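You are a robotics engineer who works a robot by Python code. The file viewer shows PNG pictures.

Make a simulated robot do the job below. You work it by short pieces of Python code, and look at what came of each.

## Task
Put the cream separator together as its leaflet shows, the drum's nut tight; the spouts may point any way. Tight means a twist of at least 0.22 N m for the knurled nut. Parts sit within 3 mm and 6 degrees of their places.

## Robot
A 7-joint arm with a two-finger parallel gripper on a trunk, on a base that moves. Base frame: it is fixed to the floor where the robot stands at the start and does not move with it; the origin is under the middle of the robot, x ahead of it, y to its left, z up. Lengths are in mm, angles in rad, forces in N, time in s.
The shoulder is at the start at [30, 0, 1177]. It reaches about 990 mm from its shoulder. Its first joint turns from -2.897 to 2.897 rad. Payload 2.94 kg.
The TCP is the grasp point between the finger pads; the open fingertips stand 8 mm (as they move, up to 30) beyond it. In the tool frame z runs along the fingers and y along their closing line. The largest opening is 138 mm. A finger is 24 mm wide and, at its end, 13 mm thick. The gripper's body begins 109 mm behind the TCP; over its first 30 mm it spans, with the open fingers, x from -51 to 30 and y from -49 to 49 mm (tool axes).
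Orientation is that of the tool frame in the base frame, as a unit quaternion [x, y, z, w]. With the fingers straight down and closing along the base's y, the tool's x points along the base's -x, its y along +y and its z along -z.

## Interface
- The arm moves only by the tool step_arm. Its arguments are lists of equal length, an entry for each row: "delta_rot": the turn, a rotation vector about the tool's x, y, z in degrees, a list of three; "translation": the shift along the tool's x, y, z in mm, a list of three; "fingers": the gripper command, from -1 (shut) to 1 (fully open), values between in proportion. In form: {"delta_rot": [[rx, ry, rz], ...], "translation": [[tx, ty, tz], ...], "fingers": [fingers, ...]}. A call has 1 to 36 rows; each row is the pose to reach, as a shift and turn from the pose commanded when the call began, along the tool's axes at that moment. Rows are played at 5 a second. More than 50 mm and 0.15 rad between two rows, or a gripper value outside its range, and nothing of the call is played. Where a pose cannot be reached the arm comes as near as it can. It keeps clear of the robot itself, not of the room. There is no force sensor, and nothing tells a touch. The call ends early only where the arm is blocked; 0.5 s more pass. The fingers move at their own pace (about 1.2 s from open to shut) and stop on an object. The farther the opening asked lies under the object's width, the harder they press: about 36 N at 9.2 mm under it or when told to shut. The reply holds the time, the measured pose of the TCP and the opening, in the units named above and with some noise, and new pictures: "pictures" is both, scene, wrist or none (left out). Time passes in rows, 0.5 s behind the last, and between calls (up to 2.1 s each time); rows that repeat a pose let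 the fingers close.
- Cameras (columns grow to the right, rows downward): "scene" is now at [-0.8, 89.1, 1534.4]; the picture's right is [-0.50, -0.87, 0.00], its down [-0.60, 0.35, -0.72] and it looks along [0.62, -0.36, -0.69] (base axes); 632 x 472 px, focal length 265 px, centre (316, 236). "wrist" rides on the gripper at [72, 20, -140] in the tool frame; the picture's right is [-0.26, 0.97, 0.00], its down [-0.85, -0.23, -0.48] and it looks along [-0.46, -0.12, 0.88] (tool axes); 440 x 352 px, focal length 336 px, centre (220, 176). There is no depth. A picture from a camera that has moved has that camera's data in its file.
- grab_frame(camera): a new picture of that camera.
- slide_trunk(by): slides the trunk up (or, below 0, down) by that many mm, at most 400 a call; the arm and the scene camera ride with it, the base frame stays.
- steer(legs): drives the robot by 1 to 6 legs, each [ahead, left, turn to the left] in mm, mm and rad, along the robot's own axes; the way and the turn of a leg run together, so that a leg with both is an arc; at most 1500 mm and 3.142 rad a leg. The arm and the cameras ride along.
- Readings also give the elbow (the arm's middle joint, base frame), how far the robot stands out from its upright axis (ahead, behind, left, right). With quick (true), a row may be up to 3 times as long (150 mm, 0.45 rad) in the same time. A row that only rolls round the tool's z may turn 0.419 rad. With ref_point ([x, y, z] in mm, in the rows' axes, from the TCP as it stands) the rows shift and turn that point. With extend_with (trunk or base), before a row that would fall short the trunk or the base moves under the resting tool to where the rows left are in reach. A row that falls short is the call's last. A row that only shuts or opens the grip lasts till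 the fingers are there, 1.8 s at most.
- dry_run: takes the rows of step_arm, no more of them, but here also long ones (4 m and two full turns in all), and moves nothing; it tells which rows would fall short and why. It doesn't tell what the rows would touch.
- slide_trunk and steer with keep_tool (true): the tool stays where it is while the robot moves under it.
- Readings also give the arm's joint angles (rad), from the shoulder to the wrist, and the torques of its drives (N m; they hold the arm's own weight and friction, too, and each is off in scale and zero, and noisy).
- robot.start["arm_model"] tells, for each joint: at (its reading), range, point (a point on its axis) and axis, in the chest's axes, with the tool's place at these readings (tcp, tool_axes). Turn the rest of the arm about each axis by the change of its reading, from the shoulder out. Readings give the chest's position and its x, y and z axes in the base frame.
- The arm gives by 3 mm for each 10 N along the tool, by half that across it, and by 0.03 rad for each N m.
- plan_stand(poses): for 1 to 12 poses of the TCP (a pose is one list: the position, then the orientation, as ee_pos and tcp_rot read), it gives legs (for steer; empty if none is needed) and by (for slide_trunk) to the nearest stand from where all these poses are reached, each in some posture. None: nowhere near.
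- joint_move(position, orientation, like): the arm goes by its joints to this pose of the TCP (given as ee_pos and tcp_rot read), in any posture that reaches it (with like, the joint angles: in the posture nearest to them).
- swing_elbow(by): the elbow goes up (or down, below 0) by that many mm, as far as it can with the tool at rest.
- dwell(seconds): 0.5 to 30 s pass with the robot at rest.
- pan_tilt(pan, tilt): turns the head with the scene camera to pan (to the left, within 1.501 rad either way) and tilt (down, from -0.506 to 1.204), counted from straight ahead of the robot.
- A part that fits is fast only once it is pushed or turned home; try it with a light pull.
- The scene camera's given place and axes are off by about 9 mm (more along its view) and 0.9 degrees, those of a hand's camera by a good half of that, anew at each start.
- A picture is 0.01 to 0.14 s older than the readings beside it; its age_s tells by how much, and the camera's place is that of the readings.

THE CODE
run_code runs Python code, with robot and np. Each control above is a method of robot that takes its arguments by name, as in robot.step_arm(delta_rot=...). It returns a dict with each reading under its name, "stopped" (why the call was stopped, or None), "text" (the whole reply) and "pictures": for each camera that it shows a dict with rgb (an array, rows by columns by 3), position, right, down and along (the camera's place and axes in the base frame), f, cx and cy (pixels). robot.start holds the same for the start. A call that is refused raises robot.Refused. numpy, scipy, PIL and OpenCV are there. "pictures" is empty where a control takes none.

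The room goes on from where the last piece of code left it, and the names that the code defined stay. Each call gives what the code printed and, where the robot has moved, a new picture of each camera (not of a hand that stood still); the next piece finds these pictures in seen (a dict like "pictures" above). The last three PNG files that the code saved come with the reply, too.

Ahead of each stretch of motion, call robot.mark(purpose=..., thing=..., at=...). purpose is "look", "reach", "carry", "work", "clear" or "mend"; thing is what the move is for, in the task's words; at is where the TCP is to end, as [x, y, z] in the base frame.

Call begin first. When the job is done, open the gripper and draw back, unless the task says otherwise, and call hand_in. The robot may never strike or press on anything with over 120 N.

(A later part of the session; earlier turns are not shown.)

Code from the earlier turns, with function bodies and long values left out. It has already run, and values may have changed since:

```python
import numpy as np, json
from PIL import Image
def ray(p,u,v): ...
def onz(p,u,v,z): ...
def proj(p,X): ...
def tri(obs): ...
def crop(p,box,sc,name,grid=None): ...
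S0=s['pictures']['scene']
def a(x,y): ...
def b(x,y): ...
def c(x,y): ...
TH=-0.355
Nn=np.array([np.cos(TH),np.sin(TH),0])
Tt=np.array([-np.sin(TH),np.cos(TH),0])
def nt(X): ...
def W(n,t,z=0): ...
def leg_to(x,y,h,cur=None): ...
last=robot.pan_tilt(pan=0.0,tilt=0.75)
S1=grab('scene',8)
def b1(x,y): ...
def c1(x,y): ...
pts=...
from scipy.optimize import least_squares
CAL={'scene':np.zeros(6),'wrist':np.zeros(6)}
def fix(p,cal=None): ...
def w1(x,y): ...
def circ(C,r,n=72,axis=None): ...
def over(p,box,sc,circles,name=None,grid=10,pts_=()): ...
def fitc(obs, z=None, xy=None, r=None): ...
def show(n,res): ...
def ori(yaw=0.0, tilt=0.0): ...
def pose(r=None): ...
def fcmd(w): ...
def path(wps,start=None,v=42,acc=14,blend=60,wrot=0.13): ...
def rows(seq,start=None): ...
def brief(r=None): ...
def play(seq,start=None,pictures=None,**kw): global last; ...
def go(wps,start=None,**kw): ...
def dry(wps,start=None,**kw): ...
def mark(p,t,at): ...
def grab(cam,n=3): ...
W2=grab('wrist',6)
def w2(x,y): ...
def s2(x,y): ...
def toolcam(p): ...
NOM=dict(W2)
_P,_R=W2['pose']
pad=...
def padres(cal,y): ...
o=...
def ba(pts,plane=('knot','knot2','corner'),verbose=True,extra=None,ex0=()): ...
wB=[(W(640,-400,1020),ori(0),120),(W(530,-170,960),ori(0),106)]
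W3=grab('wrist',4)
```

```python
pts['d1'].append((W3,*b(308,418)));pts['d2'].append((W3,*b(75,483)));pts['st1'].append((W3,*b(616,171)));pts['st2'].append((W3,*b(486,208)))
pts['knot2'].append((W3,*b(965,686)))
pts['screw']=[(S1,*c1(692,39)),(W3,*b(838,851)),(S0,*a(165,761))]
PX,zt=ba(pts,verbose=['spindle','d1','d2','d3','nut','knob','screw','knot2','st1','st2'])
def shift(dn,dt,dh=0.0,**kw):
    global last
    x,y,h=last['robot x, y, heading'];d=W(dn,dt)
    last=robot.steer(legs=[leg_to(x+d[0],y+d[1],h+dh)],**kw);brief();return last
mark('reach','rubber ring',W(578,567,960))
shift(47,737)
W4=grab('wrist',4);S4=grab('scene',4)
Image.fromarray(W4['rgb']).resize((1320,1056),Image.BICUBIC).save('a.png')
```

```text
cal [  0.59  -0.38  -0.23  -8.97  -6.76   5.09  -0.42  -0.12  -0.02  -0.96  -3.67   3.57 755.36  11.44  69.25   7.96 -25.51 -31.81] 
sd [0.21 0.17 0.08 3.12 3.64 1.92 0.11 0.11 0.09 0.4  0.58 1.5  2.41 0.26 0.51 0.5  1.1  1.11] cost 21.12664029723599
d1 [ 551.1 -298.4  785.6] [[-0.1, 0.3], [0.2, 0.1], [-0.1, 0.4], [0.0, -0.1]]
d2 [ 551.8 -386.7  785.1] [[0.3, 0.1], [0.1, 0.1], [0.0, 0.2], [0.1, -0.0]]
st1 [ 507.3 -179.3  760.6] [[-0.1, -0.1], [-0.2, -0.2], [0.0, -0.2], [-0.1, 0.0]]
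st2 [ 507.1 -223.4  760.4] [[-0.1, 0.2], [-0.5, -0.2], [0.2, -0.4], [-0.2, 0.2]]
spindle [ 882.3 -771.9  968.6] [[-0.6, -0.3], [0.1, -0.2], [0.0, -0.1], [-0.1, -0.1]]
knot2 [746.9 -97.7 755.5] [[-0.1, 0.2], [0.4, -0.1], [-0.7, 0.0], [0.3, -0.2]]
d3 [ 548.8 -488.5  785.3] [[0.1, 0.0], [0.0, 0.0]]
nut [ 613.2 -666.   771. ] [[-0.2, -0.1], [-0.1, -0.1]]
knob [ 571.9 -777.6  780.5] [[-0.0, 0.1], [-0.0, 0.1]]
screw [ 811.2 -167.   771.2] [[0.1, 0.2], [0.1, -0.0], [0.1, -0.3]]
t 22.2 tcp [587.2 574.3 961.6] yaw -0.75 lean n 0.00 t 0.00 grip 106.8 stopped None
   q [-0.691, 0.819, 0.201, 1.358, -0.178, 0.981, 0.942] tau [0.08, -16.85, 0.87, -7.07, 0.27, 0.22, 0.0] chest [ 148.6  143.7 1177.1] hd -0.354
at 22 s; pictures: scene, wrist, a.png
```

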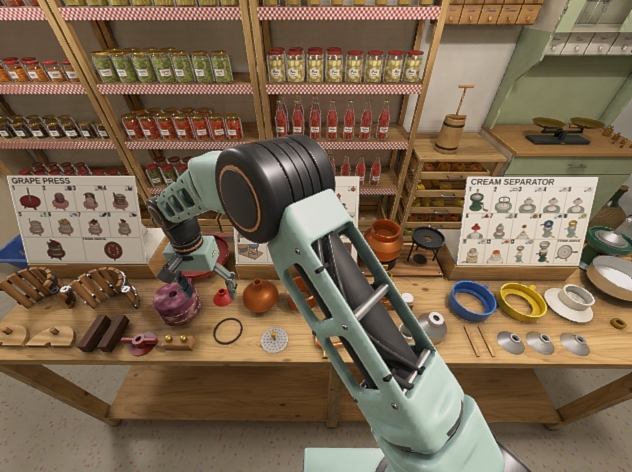

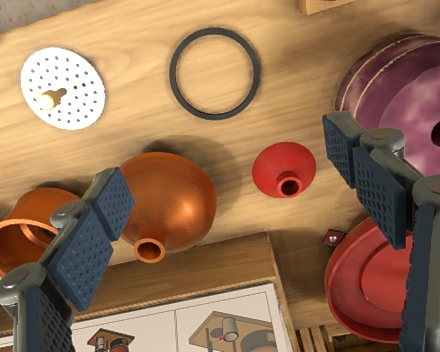

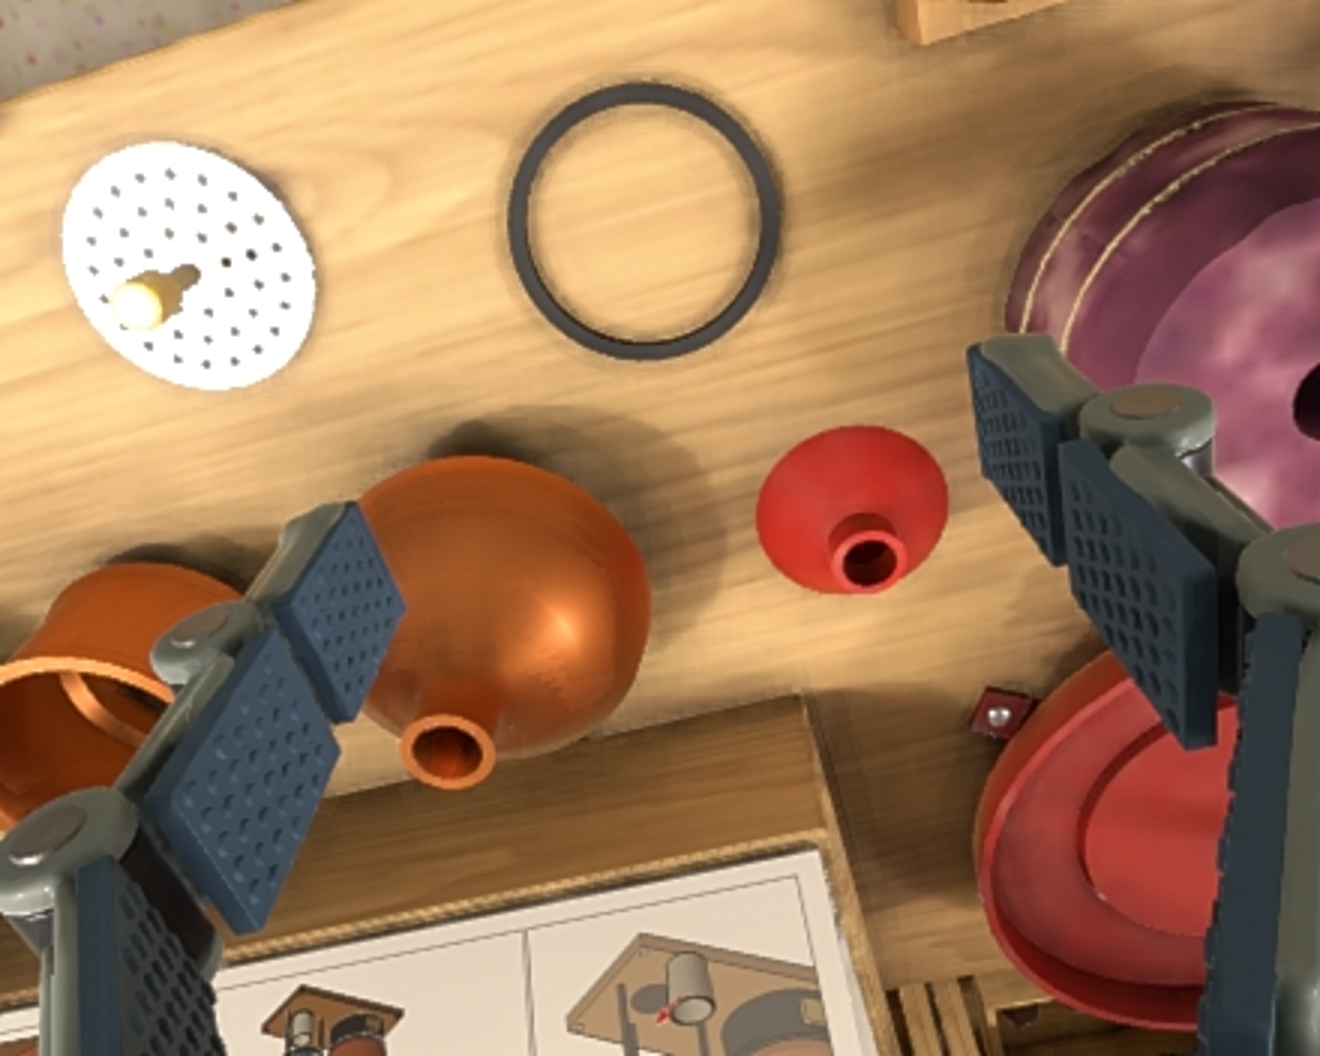

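```python
from scipy.ndimage import map_coordinates,gaussian_filter
def edges(p,C,r,rng=3.0,angs=None,pol=0,chan=None,n=72,thr=4,mask=None):
    # sub-pixel edge points near a level circle; angs: (from,to) deg, 0 = +n (far side), 90 = +t; pol +1: brighter outside
    q=fix(p);img=p['rgb'].astype(float)
    if chan is not None: img=(img@np.array(chan,float))[...,None]
    elif pol!=0: img=img.mean(2,keepdims=True)
    out=[];A=np.concatenate([np.linspace(a0,a1,max(3,int(n*(a1-a0)/360)),endpoint=False) for a0,a1 in (angs or [(0,360)])])
    for t in np.radians(A)+TH:
        e=lambda t,rr=r:proj(q,np.asarray(C)+rr*np.array([np.cos(t),np.sin(t),0]))
        u=e(t);tg=e(t+.01)-e(t-.01);tg/=np.linalg.norm(tg);nr=np.array([tg[1],-tg[0]])
        if nr@(e(t,r+1)-u)<0:nr=-nr
        if not(rng+2<u[0]<img.shape[1]-rng-2 and rng+2<u[1]<img.shape[0]-rng-2):continue
        if mask is not None and mask[int(u[1]),int(u[0])]:continue
        ss=np.arange(-rng-1,rng+1.01,.25);pr=0
        for k in(-1,0,1):
            P=u+ss[:,None]*nr+k*tg-0.5
            pr=pr+np.stack([map_coordinates(img[...,j],[P[:,1],P[:,0]],order=1) for j in range(img.shape[2])],1)/3
        gd=pr[6:]-pr[:-6];sm=ss[3:-3]
        g_=gd[:,0]*pol if pol else np.linalg.norm(gd,axis=1)
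        k=int(np.argmax(g_))
        if g_[k]<thr or k in(0,len(g_)-1):continue
        lo,hi=max(0,k-5),min(len(g_),k+6);w=np.clip(g_[lo:hi]-0.6*g_[k],0,None)
        out.append(tuple(u+nr*(sm[lo:hi]@w/w.sum())))
    return out
def fitr(obs,C0,r0,z=None,xy=None,r=None):
    qs=[(fix(p),np.array(uv,float)) for p,uv in obs if len(uv)]
    def un(x):
        return np.r_[xy if xy is not None else x[:2],z if z is not None else x[2]],(r if r is not None else x[3])
    def f(x):
        C,rr=un(x);o=[]
        for q,uv in qs:
            d=q['along']+np.outer(uv[:,0]-q['cx'],q['right'])/q['f']+np.outer(uv[:,1]-q['cy'],q['down'])/q['f']
            P=q['position']+d*((C[2]-q['position'][2])/d[:,2])[:,None]
            v=(P-C);v/=np.linalg.norm(v,axis=1)[:,None];Pc=C+v*rr;tg=np.cross([0,0,1],v)
            u0=proj(q,Pc);t2=proj(q,Pc+tg*.1)-u0;t2/=np.linalg.norm(t2,axis=1)[:,None]
            o+=list((uv-u0)[:,0]*t2[:,1]-(uv-u0)[:,1]*t2[:,0])
        return np.r_[o,(x-x0)*1e-4]
    x0=np.r_[C0,r0].astype(float);o=least_squares(f,x0,loss='soft_l1',f_scale=0.3);C,rr=un(o.x)
    return C,rr,float(np.median(np.abs(o.fun[:-4]))*1.48)
def autoc(ps,C,r0,z=None,xy=None,r=None,rngs=(6,3,2),**kw):
    C=np.array(C,float);rr=r0
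    for g_ in rngs:
        obs=[(p,edges(p,C,rr,g_,**kw)) for p in ps]
        C,rr,e=fitr(obs,C,rr,z,xy,r)
    return C,rr,e,obs
r0=show('ring0',fitc([(W4,[b(*q) for q in [(508,218),(645,83),(781,222),(645,360)]])],z=zt+5))
ro=show('ring outer',autoc([W4],r0[0],r0[1],z=zt+5,pol=1,rngs=(2,2)))
ri=show('ring inner',autoc([W4],r0[0],r0[1]-6,z=zt+5,pol=-1,rngs=(2,2),angs=[(90,270)]))
mark('reach','rubber ring',[*ro[0][:2],825])
go([(np.r_[ro[0][:2],825],ori(0),106)])
W5=grab('wrist',4)
Image.fromarray(W5['rgb']).resize((1320,1056),Image.BICUBIC).save('a.png')
```

```text
ring0 [581.5 568.9 760.4] D 89.2 rms 0.13
ring outer [581.5 568.7 760.4] D 89.3 rms 0.18
ring inner [581.1 568.8 760.4] D 76.7 rms 0.14
t 23.9 tcp [581.4 569.3 825. ] yaw -0.28 lean n 0.13 t -0.09 grip 106.8 stopped None
   q [-0.714, 1.038, 0.159, 1.375, -0.204, 0.745, 0.951] tau [0.19, -17.83, 0.35, -5.35, 0.21, 0.07, 0.08] chest [ 149.8  142.8 1178.5] hd -0.354
at 24 s; pictures: scene, wrist, a.png
```

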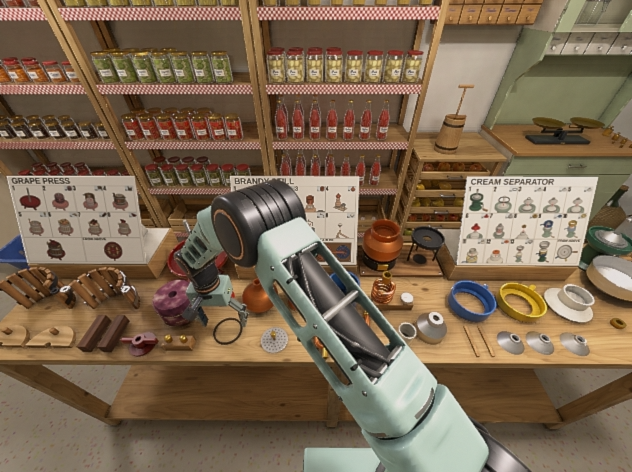

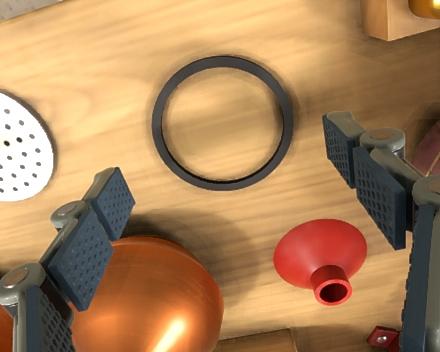

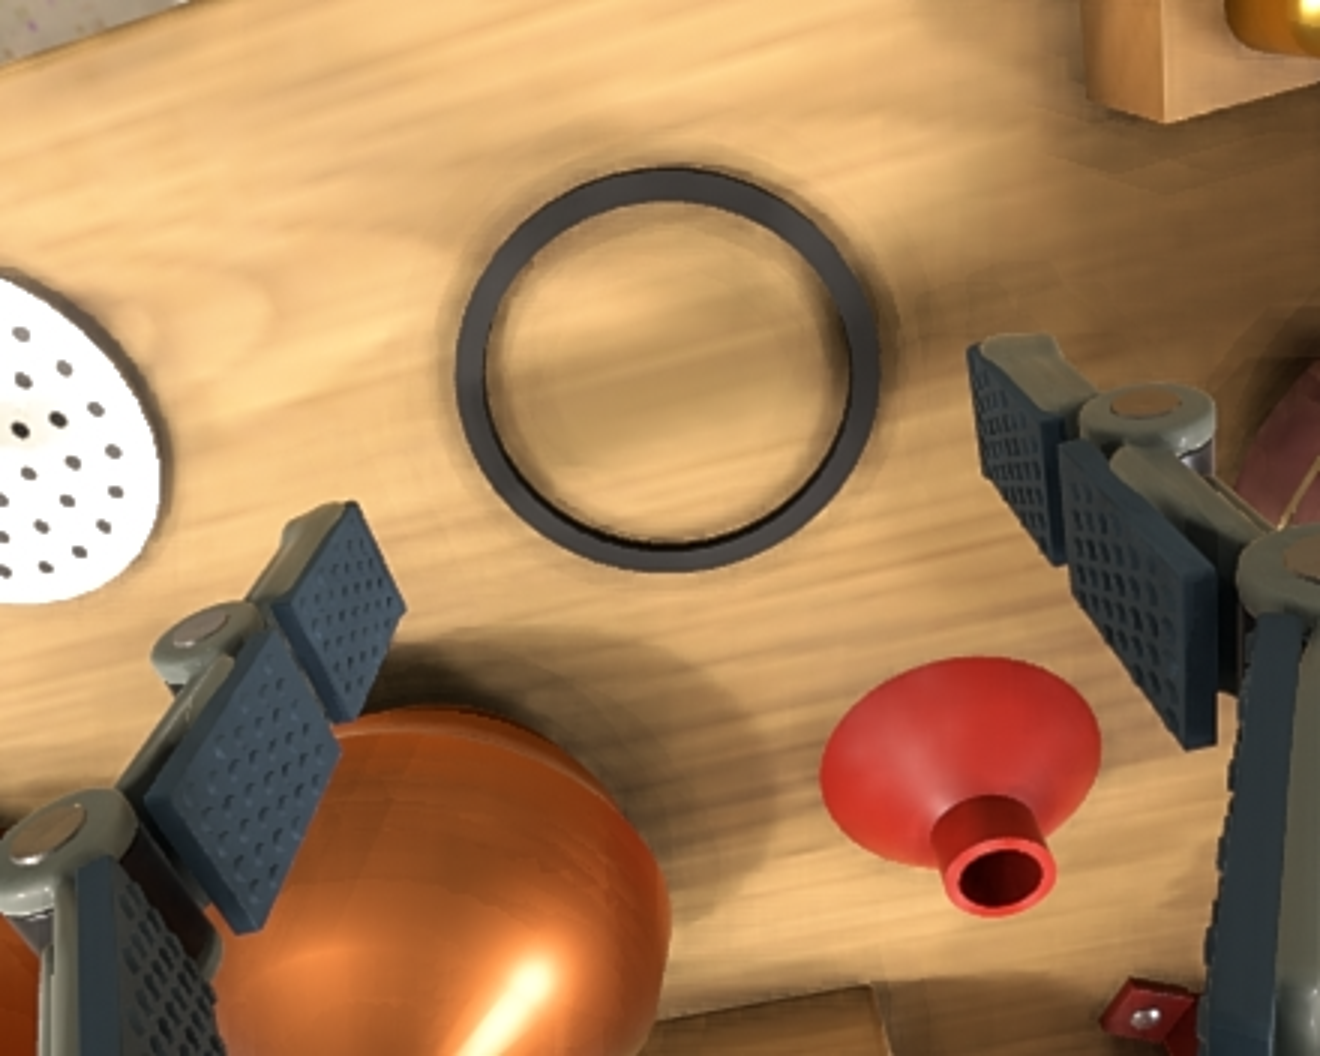

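```python
def ntr(v): return np.round(v,1)
pts['red']=[(W4,*b(869,562)),(W5,*b(1000,877)),(S0,125+295/16,255+178/16),(S1,315/16,262+228/16)]
pts['screw2']=[(W4,*b(999,716)),(W5,*b(1146,1017))]
pts['sv1']=[(W4,*b(251,254)),(W5,*b(57,419))]
pts['sv2']=[(W4,*b(244,355)),(W5,*b(46,568))];del pts['sv2']
pts['stand2']=[(W4,*b(800,694)),(W5,*b(872,984))]
PX,zt=ba(pts,plane=('knot','knot2','corner','stand2'),verbose=['spindle','red','screw2','sv1','stand2'])
ro=show('ring outer',autoc([W4,W5],ro[0],ro[1],pol=1,rngs=(3,2,2),angs=[(-90,90)]))
ri=show('ring inner',autoc([W4,W5],ro[0],38.3,pol=-1,rngs=(3,2,2),angs=[(90,270)]))
for p in (W4,W5):
    show(' o',autoc([p],ro[0],ro[1],z=zt+4,pol=1,rngs=(2,2),angs=[(-100,100)]));show(' i',autoc([p],ro[0],38.3,z=zt+4,pol=-1,rngs=(2,2),angs=[(80,280)]))
show('inner bottom',autoc([W5],ro[0]-[0,0,4],ri[1],xy=ri[0][:2],r=ri[1],pol=-1,rngs=(3,2),angs=[(-50,50)]))
show('red base',autoc([W4,W5],np.r_[PX['red'][:2],zt+1],37,rngs=(4,2,2),angs=[(70,290)],chan=(0,1,0),pol=1))
# fingertips
tc=toolcam(W5)
for sx,sy,uv in [(1,-1,b(356,501)),(-1,-1,b(408,607)),(1,1,b(966,349)),(-1,1,b(980,472))]:
    o_,d_=ray(tc,*uv);print(sx,sy,ntr(o_+d_*(sy*53.4-o_[1])/d_[1]),ntr(o_+d_*(sx*11.5-o_[0])/d_[0]))
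over(W5,(140,45,310,200),7,[(ro[0],ro[1]),(ri[0],ri[1])],'a.png');
```

```text
cal [  0.6   -0.4   -0.22  -8.68  -6.26   5.14  -0.37  -0.1    0.    -1.03  -3.53   3.47 754.81  11.44  69.26   7.96 -25.57 -31.88] 
sd [0.19 0.1  0.05 2.01 3.37 1.65 0.08 0.08 0.07 0.33 0.53 1.48 1.84 0.26 0.51 0.5  1.09 1.1 ] cost 21.802658906707705
spindle [ 882.7 -772.1  968. ] [[-0.7, -0.3], [0.1, -0.3], [0.0, -0.1], [-0.1, -0.1]]
red [707.1 615.1 791.2] [[0.0, -0.0], [-0.0, 0.0], [-0.1, -0.2], [0.1, 0.1]]
screw2 [819.  657.  758.8] [[0.1, -0.0], [-0.0, 0.0]]
sv1 [552.4 441.3 760.7] [[-0.1, -0.1], [0.1, 0.1]]
stand2 [787.1 577.6 754.8] [[0.2, -0.1], [-0.1, 0.1]]
ring outer [581.6 568.4 759.1] D 89.6 rms 0.15
ring inner [581.4 568.6 757.9] D 77.3 rms 0.19
 o [581.4 568.8 758.8] D 90.1 rms 0.14
 i [581.2 568.8 758.8] D 77.0 rms 0.16
 o [581.6 568.3 758.8] D 89.9 rms 0.13
 i [580.7 568.5 758.8] D 76.3 rms 0.16
inner bottom [581.4 568.6 756. ] D 77.3 rms 0.1
red base [708.2 615.1 753.4] D 74.4 rms 0.11
1 -1 [ 11.8 -53.4  19.8] [ 11.5 -53.7  20.5]
-1 -1 [-11.4 -53.4  20.7] [-11.5 -53.5  20.9]
1 1 [ 7.9 53.4 29.2] [11.5 51.5 20.4]
-1 1 [-16.7  53.4  30.9] [-11.5  51.4  21.4]
at 24 s; pictures: a.png
```

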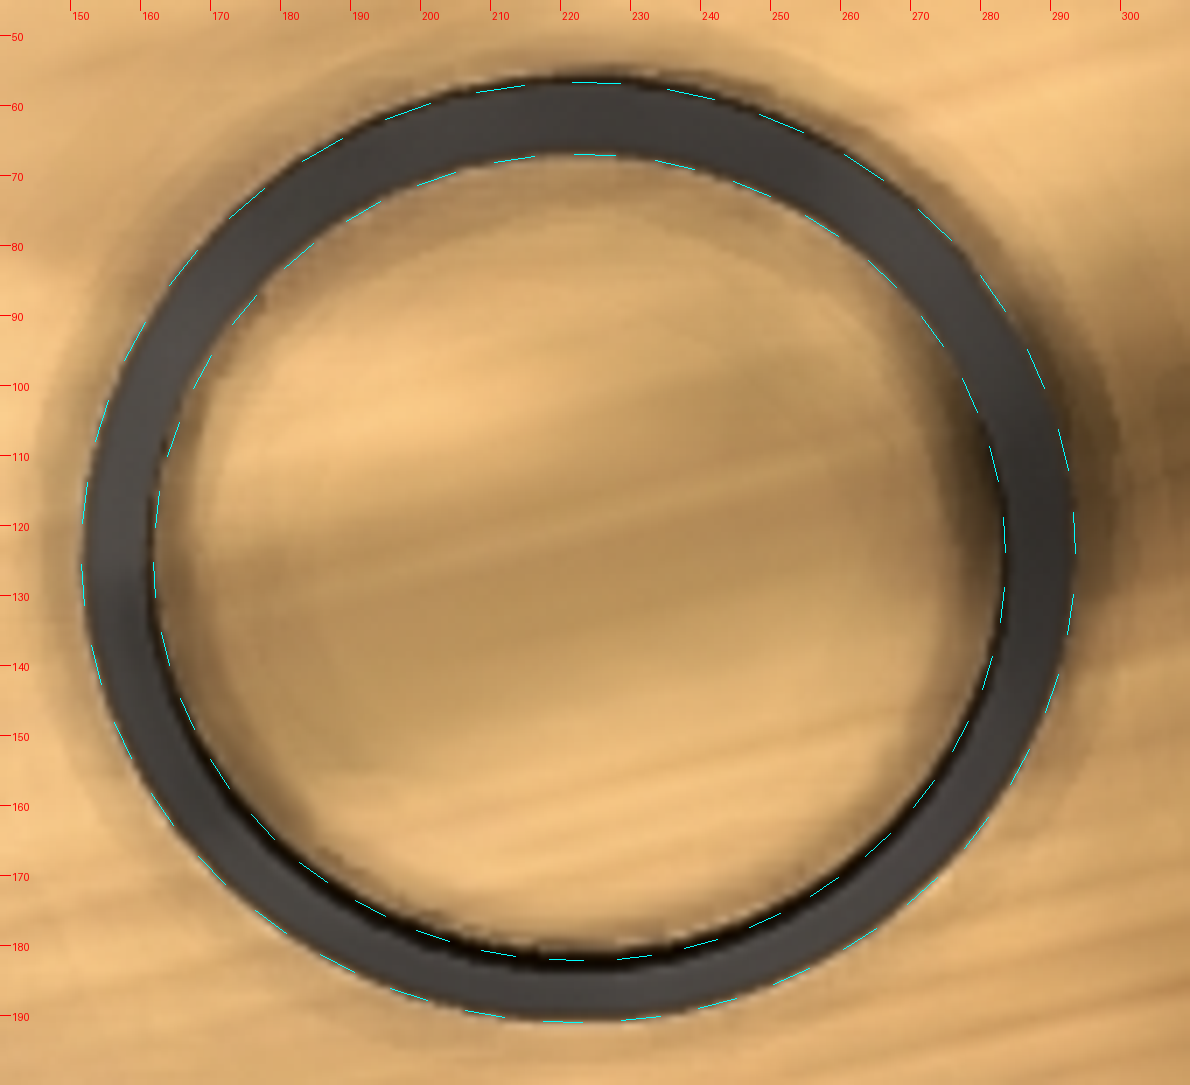

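```python
def tip(w): return -40+np.sqrt(70**2-(w/2-18.3)**2)
Cr=np.r_[(ro[0][:2]+ri[0][:2])/2,779.2]
mark('reach','rubber ring',Cr)
sq=path([(Cr,ori(0),99)],v=20,acc=7)
sq+=[(Cr,ori(0),g) for g in (95,90,85,85)]
play(sq)
W6=grab('wrist',4)
Image.fromarray(W6['rgb']).resize((1320,1056),Image.BICUBIC).save('a.png')
```

```text
t 26.6 tcp [581.7 568.7 784.5] yaw 0.30 lean n 0.25 t -0.07 grip 89.0 stopped None
   q [-0.724, 1.121, 0.147, 1.342, -0.211, 0.691, 0.948] tau [0.16, -12.16, -0.36, -2.66, 0.35, -0.28, -0.05] chest [ 147.4  142.5 1179.8] hd -0.354
at 27 s; pictures: scene, wrist, a.png
```

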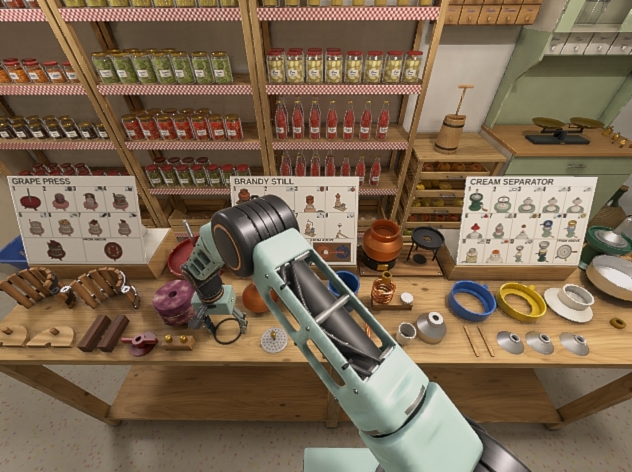

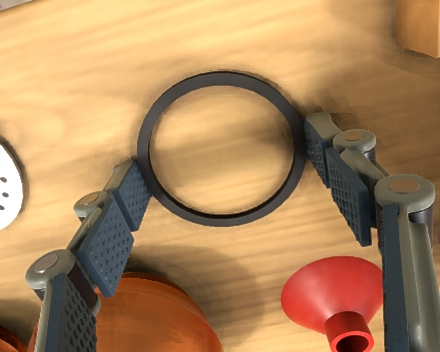

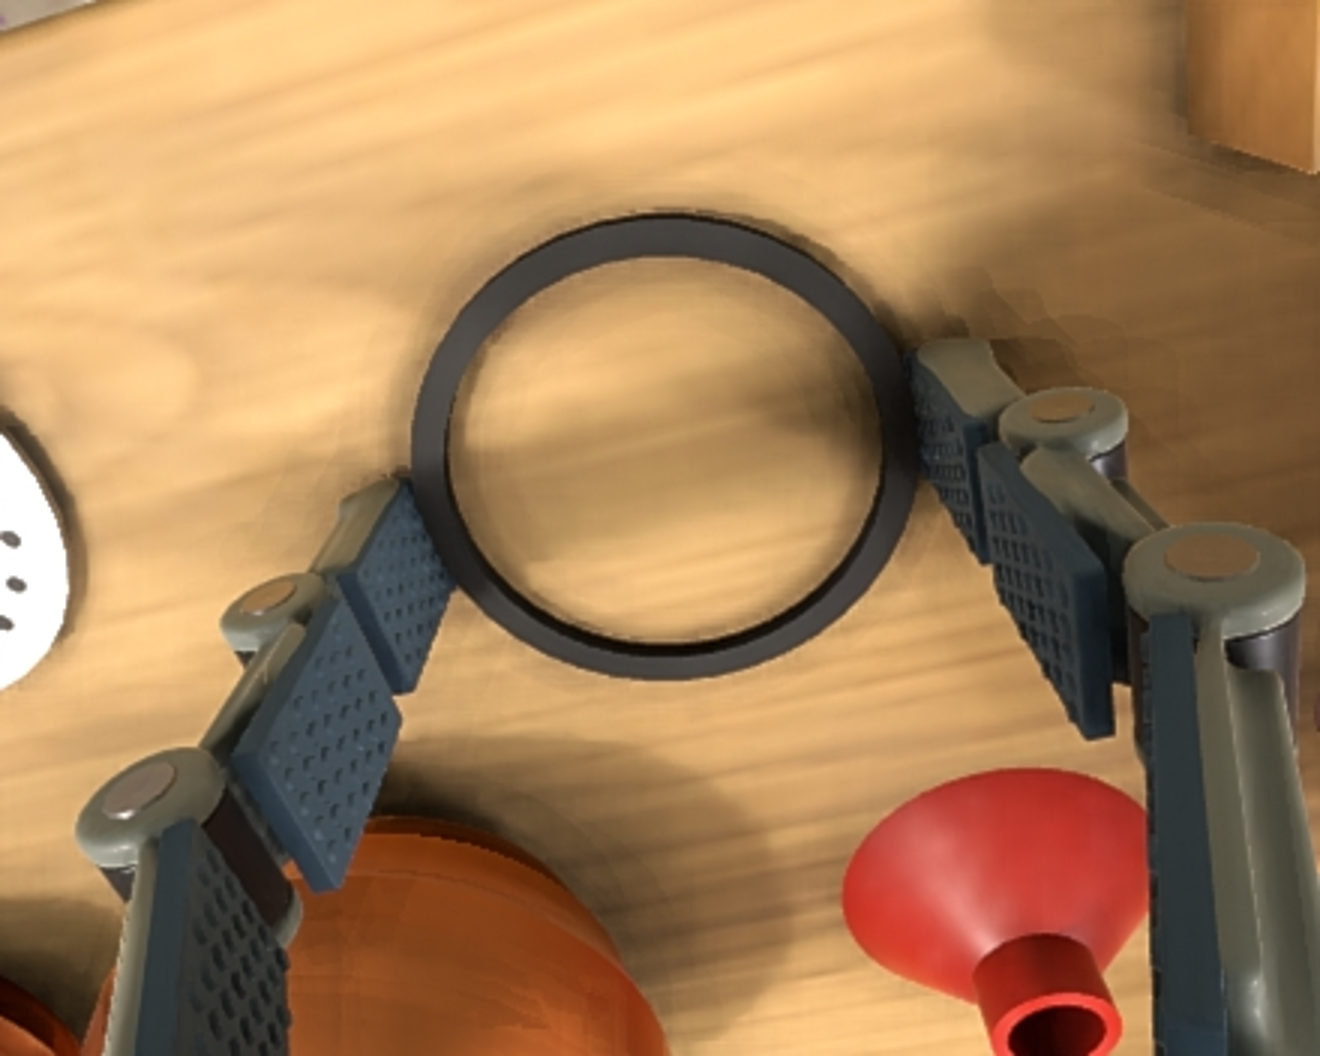

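```python
tc=toolcam(W6)
for sx,sy,uv in [(1,-1,b(408,480)),(-1,-1,b(457,585)),(1,1,b(906,356))]:
    o_,d_=ray(tc,*uv);print(sx,sy,ntr(o_+d_*(sy*44.5-o_[1])/d_[1]),ntr(o_+d_*(sx*11.5-o_[0])/d_[0]))
show('ring outer',autoc([W6],ro[0],ro[1],r=44.9,pol=1,rngs=(3,2,2),angs=[(-60,60)]))
show('ring inner',autoc([W6],ro[0],38.4,r=38.4,pol=-1,rngs=(3,2,2),angs=[(90,270)]))
show('red base',autoc([W6],np.r_[PX['red'][:2],zt+1],37.2,r=37.2,rngs=(4,2,2),angs=[(130,290)],chan=(0,1,0),pol=1))
print(nt(W6['position']),nt(W6['pose'][0]))
crop(W6,(100,140,180,215),12,'a.png',10);crop(W6,(280,100,350,175),12,'b.png',10);
```

```text
1 -1 [ 12.  -44.5  22.6] [ 11.5 -45.   23.8]
-1 -1 [-11.4 -44.5  23.9] [-11.5 -44.5  24. ]
1 1 [ 8.9 44.5 28.8] [11.5 43.5 22.2]
ring outer [582.4 567.8 760.3] D 89.8 rms 0.08
ring inner [581.5 568.1 760.1] D 76.8 rms 0.33
red base [708.5 615.8 755.6] D 74.4 rms 0.08
[507.3 587.8 925.9] [581.7 568.7 784.5]
at 27 s; pictures: a.png, b.png
```

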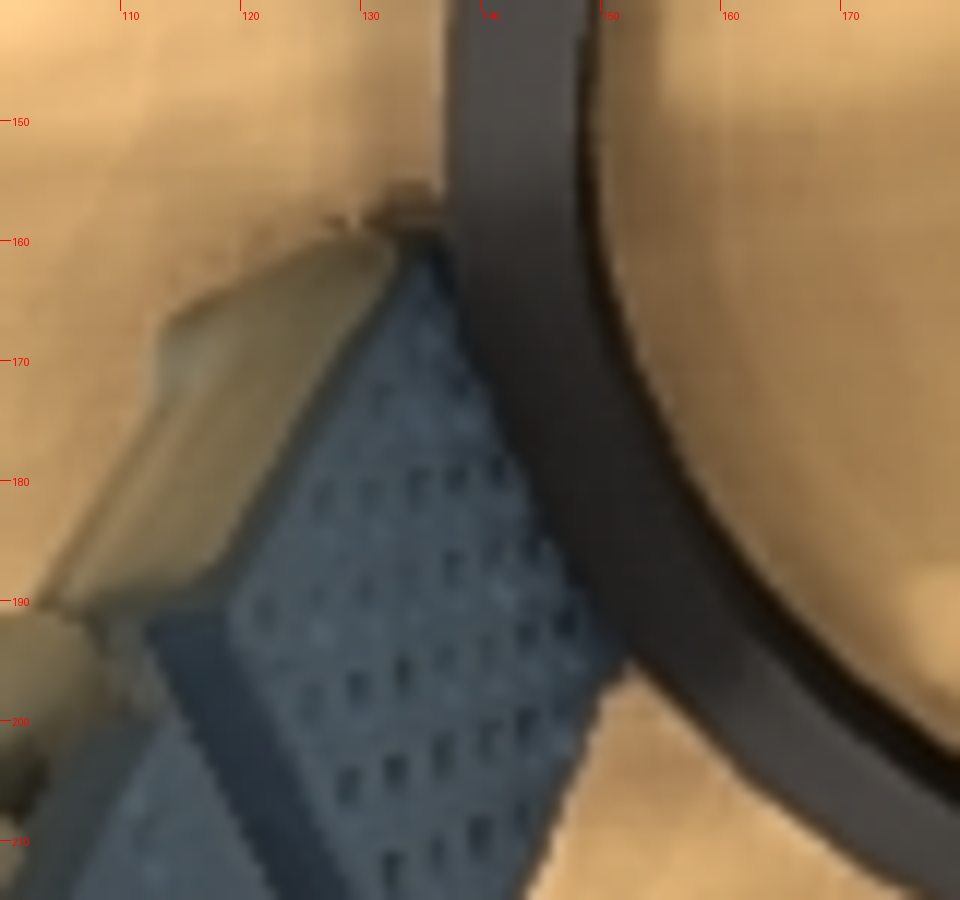

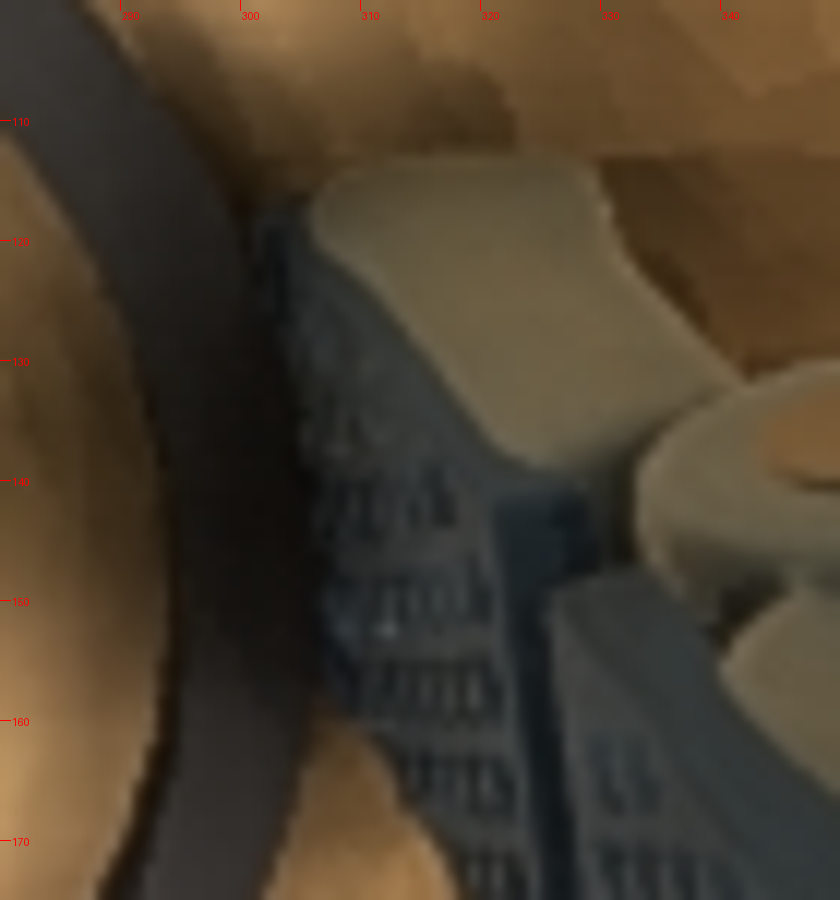

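```python
def padres(cal,y):
    q=fix(NOM,cal)
    X=np.array([[sx*y[0],sy*y[1],y[2+k]] for sx,sy,k,u,v in pad])
    return np.r_[((proj(q,X)-np.array(pad)[:,3:])/0.6).ravel(),(y[0]-12)/1,(y[1]-69.1)/0.5,(y[2]-4.6)/0.5]
PX,zt=ba(pts,plane=('knot','knot2','corner','stand2'),verbose=['spindle','red'])
mark('carry','rubber ring',Cr+[0,0,75])
go([(Cr+[0,0,75],ori(0),85)],start=(Cr,ori(0)),v=25,acc=5)
W7=grab('wrist',4)
Image.fromarray(W7['rgb']).resize((1320,1056),Image.BICUBIC).save('a.png')
```

```text
cal [  0.61  -0.4   -0.22  -8.66  -8.55   3.12  -0.37  -0.1    0.01  -1.02  -1.97   0.79 757.91  11.42  69.19   4.6  -28.8  -35.1 ] 
sd [0.2  0.1  0.05 2.01 3.46 1.59 0.08 0.08 0.07 0.33 0.52 1.41 1.79 0.26 0.48 0.5  1.07 1.07] cost 21.510314925343835
spindle [ 882.9 -772.1  971. ] [[-0.7, -0.3], [0.1, -0.3], [0.0, -0.1], [-0.1, -0.1]]
red [707.2 615.1 794.3] [[0.0, -0.0], [-0.0, 0.0], [-0.2, -0.2], [0.1, 0.1]]
t 28.5 tcp [580.  568.9 854.4] yaw 0.30 lean n 0.11 t 0.02 grip 89.0 stopped None
   q [-0.714, 0.977, 0.159, 1.4, -0.19, 0.778, 0.937] tau [0.11, -17.89, 0.89, -6.23, 0.33, 0.21, -0.02] chest [ 149.3  143.8 1177.6] hd -0.354
at 28 s; pictures: scene, wrist, a.png
```

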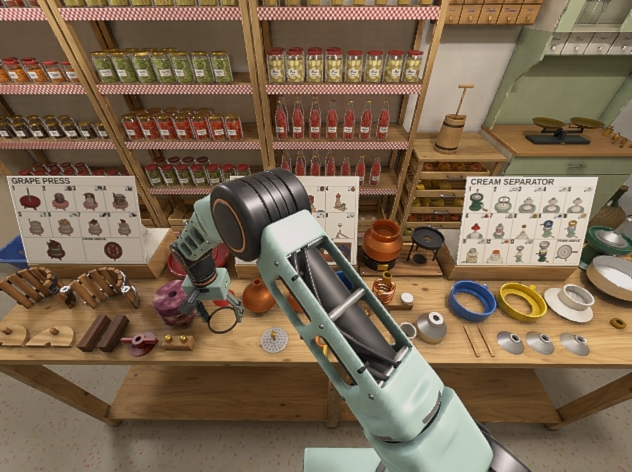

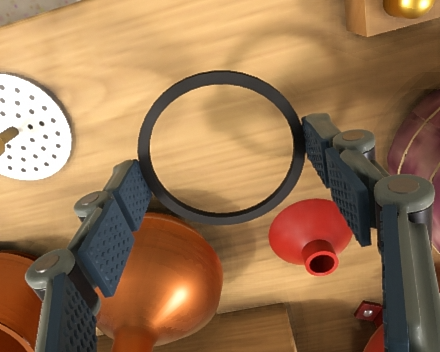

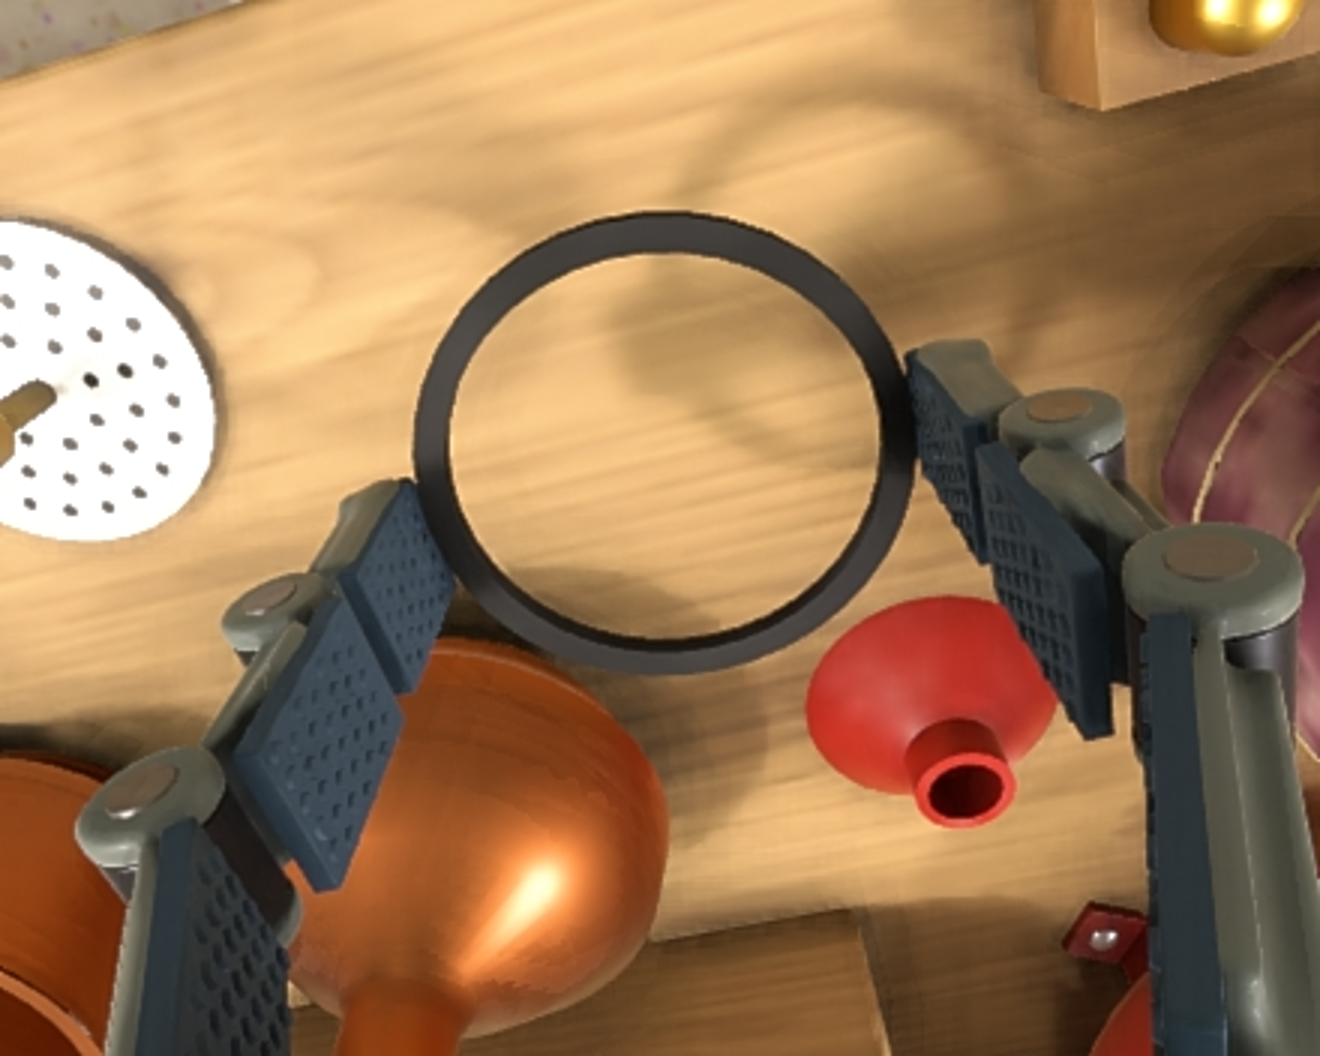

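```python
def virt(p):
    # the same picture as if the tool stood upright at the origin, facing the table: coordinates are then offsets from the TCP
    q=dict(p);P,Rr=p['pose'];M=ori(0)*Rr.inv()
    q['position']=M.apply(np.array(p['position'])-P)
    for k in('right','down','along'):q[k]=M.apply(p[k])
    q['pose']=(np.zeros(3),ori(0));return q
def ringtool(p):
    v=virt(p)
    a_=show(' outer',autoc([v],[0,0,-22],44.9,r=44.9,pol=1,rngs=(5,2,2),angs=[(-65,65)]))
    b_=show(' inner',autoc([v],a_[0],38.4,r=38.4,pol=-1,rngs=(3,2,2),angs=[(90,270)]))
    return a_,b_
ringtool(W6);ringtool(W7)
W8=grab('wrist',4);ringtool(W8)
crop(W8,(100,140,180,215),12,'a.png',10);crop(W8,(280,100,350,175),12,'b.png',10);
```

```text
outer [  0.3  -0.9 -20.7] D 89.8 rms 0.08
 inner [ -0.2  -0.6 -21.3] D 76.8 rms 0.41
 outer [ -6.8  -2.9 -14.7] D 89.8 rms 0.39
 inner [ -6.8  -3.4 -17.2] D 76.8 rms 1.25
 outer [ -6.8  -2.9 -14.7] D 89.8 rms 0.4
 inner [ -6.8  -3.4 -17.2] D 76.8 rms 1.28
at 28 s; pictures: a.png, b.png
```

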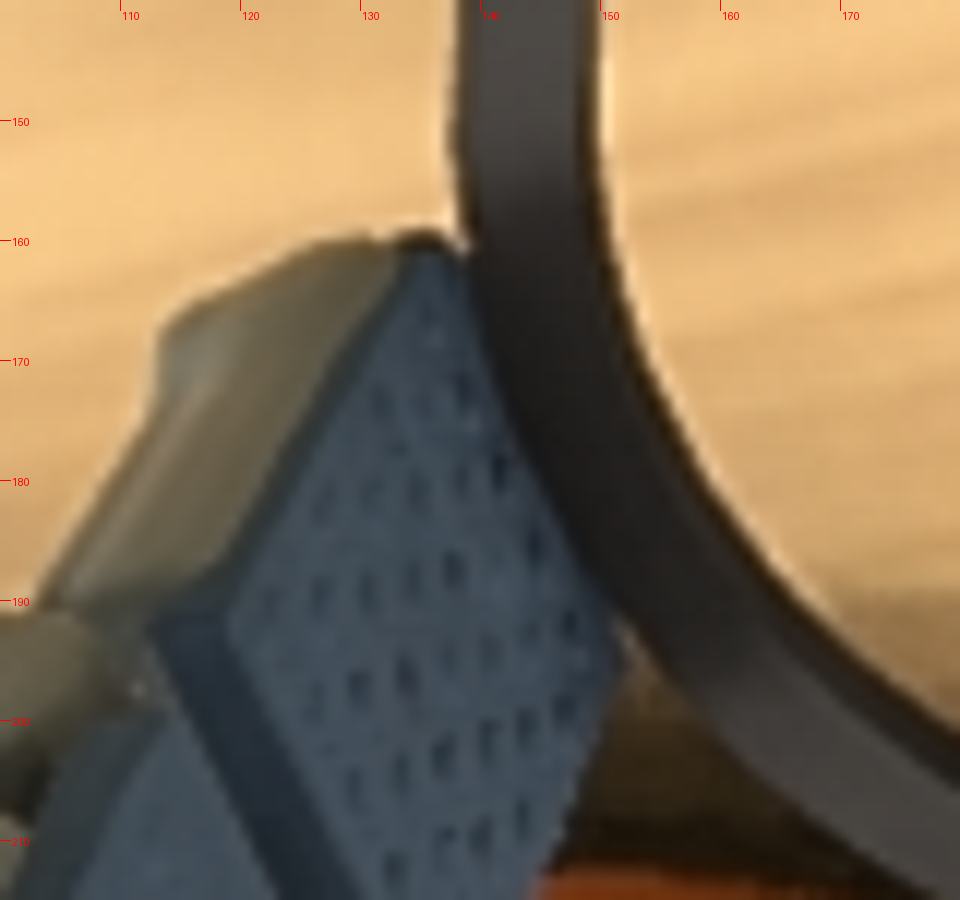

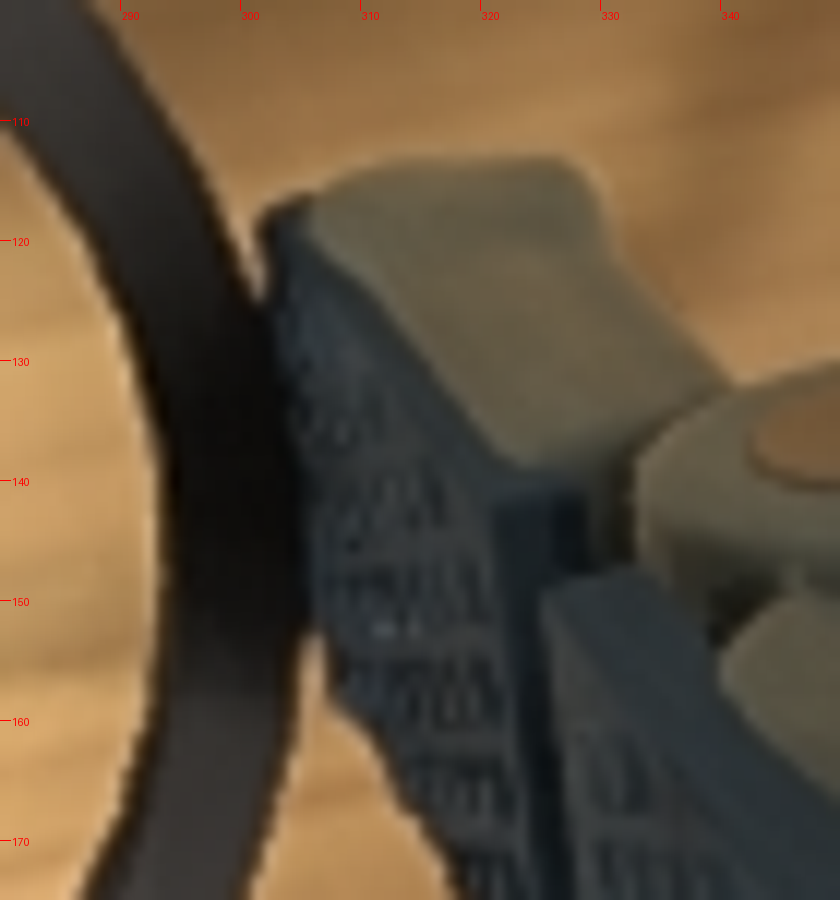

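```python
def sd_circle(q,uv,C,ax,r):
    # signed pixel distance (outside +) from a circle in space
    uv=np.array(uv,float);d=q['along']+np.outer(uv[:,0]-q['cx'],q['right'])/q['f']+np.outer(uv[:,1]-q['cy'],q['down'])/q['f']
    P=q['position']+d*(((C-q['position'])@ax)/(d@ax))[:,None]
    v=P-C;L=np.linalg.norm(v,axis=1);v/=L[:,None];Pc=C+v*r;tg=np.cross(ax,v)
    u0=proj(q,Pc);t2=proj(q,Pc+tg*.1)-u0;t2/=np.linalg.norm(t2,axis=1)[:,None]
    return np.abs((uv-u0)[:,0]*t2[:,1]-(uv-u0)[:,1]*t2[:,0])*np.sign(L-r)
def axof(a_,b_): v=np.array([0,0,1.])+Nn*np.radians(a_)+Tt*np.radians(b_);return v/np.linalg.norm(v)
def ringfit(p,h=None,C0=(0,0,-22)):
    v=virt(p);q=fix(v)
    eo=edges(v,np.array(C0,float),44.9,5,angs=[(-65,65),(115,245)],pol=1,n=120,thr=15)
    ei=edges(v,np.array(C0,float)-[0,0,1],38.4,5,pol=-1,n=120,thr=15)
    def f(x):
        C=x[:3];ax=axof(x[3],x[4]);hh=h or x[5]
        o=np.minimum(sd_circle(q,eo,C,ax,44.9),sd_circle(q,eo,C-ax*hh,ax,44.9))
        i=np.maximum(sd_circle(q,ei,C,ax,x[6]),sd_circle(q,ei,C-ax*hh,ax,x[6]))
        return np.r_[o,i,(x[5]-4)*0.01]
    o=least_squares(f,np.r_[C0,0,0,4,38.4],loss='soft_l1',f_scale=.3)
    print(nt(o.x[:3]),np.round(o.x[3:],2),'mad',np.round(np.median(np.abs(o.fun))*1.48,2));return o.x
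for p in (W6,W7,W8): ringfit(p);ringfit(p,h=4)
```

```text
[  0.4  -0.8 -20.9] [ 0.09  0.27  4.18 38.97] mad 0.14
[  0.3  -0.7 -20.8] [ 0.1   0.33  4.   38.91] mad 0.15
[  0.5  -2.6 -24.5] [ 0.11  0.33  4.81 39.33] mad 0.09
[  0.3  -2.6 -24.5] [ 0.19 -0.03  4.   39.18] mad 0.14
[  0.5  -2.6 -24.5] [ 0.1   0.33  4.82 39.33] mad 0.09
[  0.3  -2.6 -24.5] [ 0.19 -0.03  4.   39.18] mad 0.14
at 28 s; pictures: none, as the robot has not moved
```

```python
rs=[robot.grab_frame(camera='wrist') for i in range(10)]
print(rs[0]['text']);print(list(rs[0].keys()))
print(np.array([r['pictures']['wrist']['position'] for r in rs]).std(0),np.array([r['pictures']['wrist']['along'] for r in rs]).std(0))
for p in (W2,W3,W4,W5,W6,W7):
    P,Rr=p['pose'];print(ntr(Rr.inv().apply(p['position']-P)),np.round(Rr.inv().apply(p['along']),4),np.round(Rr.inv().apply(p['right']),4))
```

```text
taken
['stopped', 'text', 'taken', 'pictures']
[0. 0. 0.] [0. 0. 0.]
[  73.4   19.7 -141.3] [-0.4594 -0.1225  0.8797] [-0.26    0.9656 -0.0014]
[  71.6   20.3 -140.4] [-0.4572 -0.1246  0.8805] [-0.2608  0.9654  0.001 ]
[  74.4   19.8 -140.1] [-0.4611 -0.1243  0.8786] [-0.2623  0.9649 -0.0012]
[  72.7   19.2 -139.4] [-0.457  -0.1259  0.8806] [-0.2609  0.9653  0.0026]
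[  73.6   19.3 -141.7] [-0.4589 -0.1229  0.8799] [-0.2643  0.9645 -0.0032]
[  74.    18.3 -139.8] [-0.4602 -0.1267  0.8788] [-0.2642  0.9645  0.0007]
at 28 s; pictures: none, as the robot has not moved
```

```python
for p in (W4,W5,W6,W7):
    show('red base',autoc([p],np.r_[PX['red'][:2],zt+1],37.2,r=37.2,rngs=(4,2,2),angs=[(140,290)] if p is W6 or p is W7 else [(70,290)],chan=(0,1,0),pol=1))
    show('   fixed z',autoc([p],np.r_[PX['red'][:2],zt+1],37.2,r=37.2,z=zt,rngs=(4,2,2),angs=[(140,290)],chan=(0,1,0),pol=1))
print(nt(seen['wrist']['position']),nt(W7['position']),nt(W8['position']))
# mean camera-in-tool transform
def setnom(ps):
    global NOM
    NOM=dict(W2);NOM['position']=np.mean([p['pose'][1].inv().apply(p['position']-p['pose'][0]) for p in ps],0)
    for k in('right','down','along'):NOM[k]=np.mean([p['pose'][1].inv().apply(p[k]) for p in ps],0)
    print({k:np.round(NOM[k],4) for k in('position','right','down','along')})
WS=[W2,W3,W4,W5,W6,W7];setnom(WS)
def virt(p):
    q=dict(p);M=ori(0)
    for k in('position','right','down','along'):q[k]=M.apply(NOM[k])
    q['pose']=(np.zeros(3),ori(0));return q
PX,zt=ba(pts,plane=('knot','knot2','corner','stand2'),verbose=['spindle','red'])
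for p in (W6,W7): ringfit(p,h=4.5)
```

```text
red base [708.9 615.2 755.2] D 74.4 rms 0.08
   fixed z [707.7 615.2 757.9] D 74.4 rms 0.15
red base [708.1 615.1 756.7] D 74.4 rms 0.05
   fixed z [707.2 615.1 757.9] D 74.4 rms 0.11
red base [708.5 615.7 758.7] D 74.4 rms 0.07
   fixed z [709.3 615.8 757.9] D 74.4 rms 0.08
red base [707.8 614.3 756.6] D 74.4 rms 0.08
   fixed z [706.9 614.3 757.9] D 74.4 rms 0.11
[505.7 586.8 994.1] [505.7 586.8 994.1] [505.7 586.8 994.1]
{'position': array([  73.2961,   19.4293, -140.4739]), 'right': array([-0.2621,  0.9651, -0.0003]), 'down': array([-0.8489, -0.2306, -0.4756]), 'along': array([-0.459 , -0.1245,  0.8797])}
cal [  0.59  -0.39  -0.22  -9.25  -9.37   2.58  -0.39  -0.11  -0.    -0.4   -1.81   0.03 758.74  11.41  69.17   4.61 -28.81 -35.1 ] 
sd [0.2  0.1  0.05 2.02 3.48 1.58 0.08 0.08 0.07 0.33 0.52 1.39 1.79 0.26 0.48 0.5  1.06 1.07] cost 22.302390549207736
spindle [ 882.9 -771.5  971.8] [[-0.7, -0.3], [0.1, -0.3], [-0.0, -0.1], [-0.1, -0.1]]
red [707.2 615.7 795.1] [[0.1, -0.0], [-0.1, 0.0], [-0.2, -0.2], [0.1, 0.1]]
[  0.8  -0.4 -21.4] [ 0.08  0.38  4.   39.08] mad 0.13
[  0.9  -0.5 -23.3] [ 0.13  0.3   4.   39.25] mad 0.12
at 28 s; pictures: none, as the robot has not moved
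```

```python
last=robot.dwell(seconds=1.5);brief()
W8=grab('wrist',4);ringfit(W7,h=4.5);ringfit(W8,h=4.5)
WS.append(W8)
```

```text
t 30.0 tcp [579.9 568.8 854.5] yaw 0.30 lean n 0.11 t 0.02 grip 89.0 stopped None
   q [-0.714, 0.977, 0.159, 1.4, -0.19, 0.778, 0.937] tau [0.31, -17.89, 0.68, -6.04, 0.25, 0.18, 0.01] chest [ 149.2  143.7 1177.6] hd -0.354
[  0.9  -0.5 -23.3] [ 0.13  0.3   4.   39.25] mad 0.12
[  0.9  -0.5 -23.3] [ 0.13  0.3   4.   39.25] mad 0.12
at 30 s; pictures: scene, wrist
```

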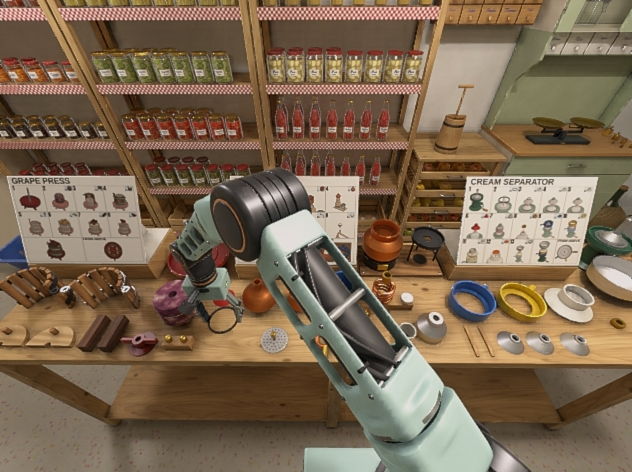

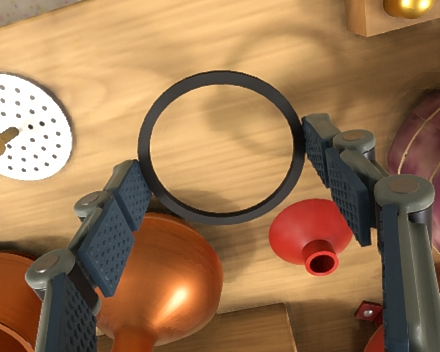

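```python
mark('carry','rubber ring',W(680,-772,1045))
go([(W(585,545,1010),ori(0),85),(W(640,280,1045),ori(0)),(W(645,50,1045),ori(0))],blend=120,v=38,acc=8)
x,y,h=last['robot x, y, heading'];cur=nt([x,y,0]);print(cur)
if last['grip_width']>87.5 and not last['stopped']:
    shift(183-cur[0],-680-cur[1])
W9=grab('wrist',4);S9=grab('scene',4);WS.append(W9)
ringfit(W9,h=4.5)
Image.fromarray(W9['rgb']).resize((1320,1056),Image.BICUBIC).save('a.png')
```

```text
t 34.6 tcp [ 645.5   49.3 1042.5] yaw -0.05 lean n -0.13 t 0.09 grip 89.0 stopped None
   q [0.258, 0.408, 0.073, 1.796, -0.033, 0.941, -0.169] tau [-0.54, -12.71, -0.72, -6.78, 0.12, 0.08, 0.06] chest [ 148.6  142.5 1177.3] hd -0.354
[149.8 139.9   0. ]
t 42.0 tcp [ 678.8 -764.5 1043.3] yaw -0.05 lean n -0.13 t 0.09 grip 89.0 stopped None
   q [0.258, 0.408, 0.073, 1.796, -0.035, 0.941, -0.169] tau [-0.31, -12.1, -0.65, -6.89, 0.25, 0.21, -0.01] chest [ 181.2 -670.9 1177.9] hd -0.356
[  0.7  -0.5 -23. ] [ 0.25  0.3   4.   39.17] mad 0.12
at 42 s; pictures: scene, wrist, a.png
```

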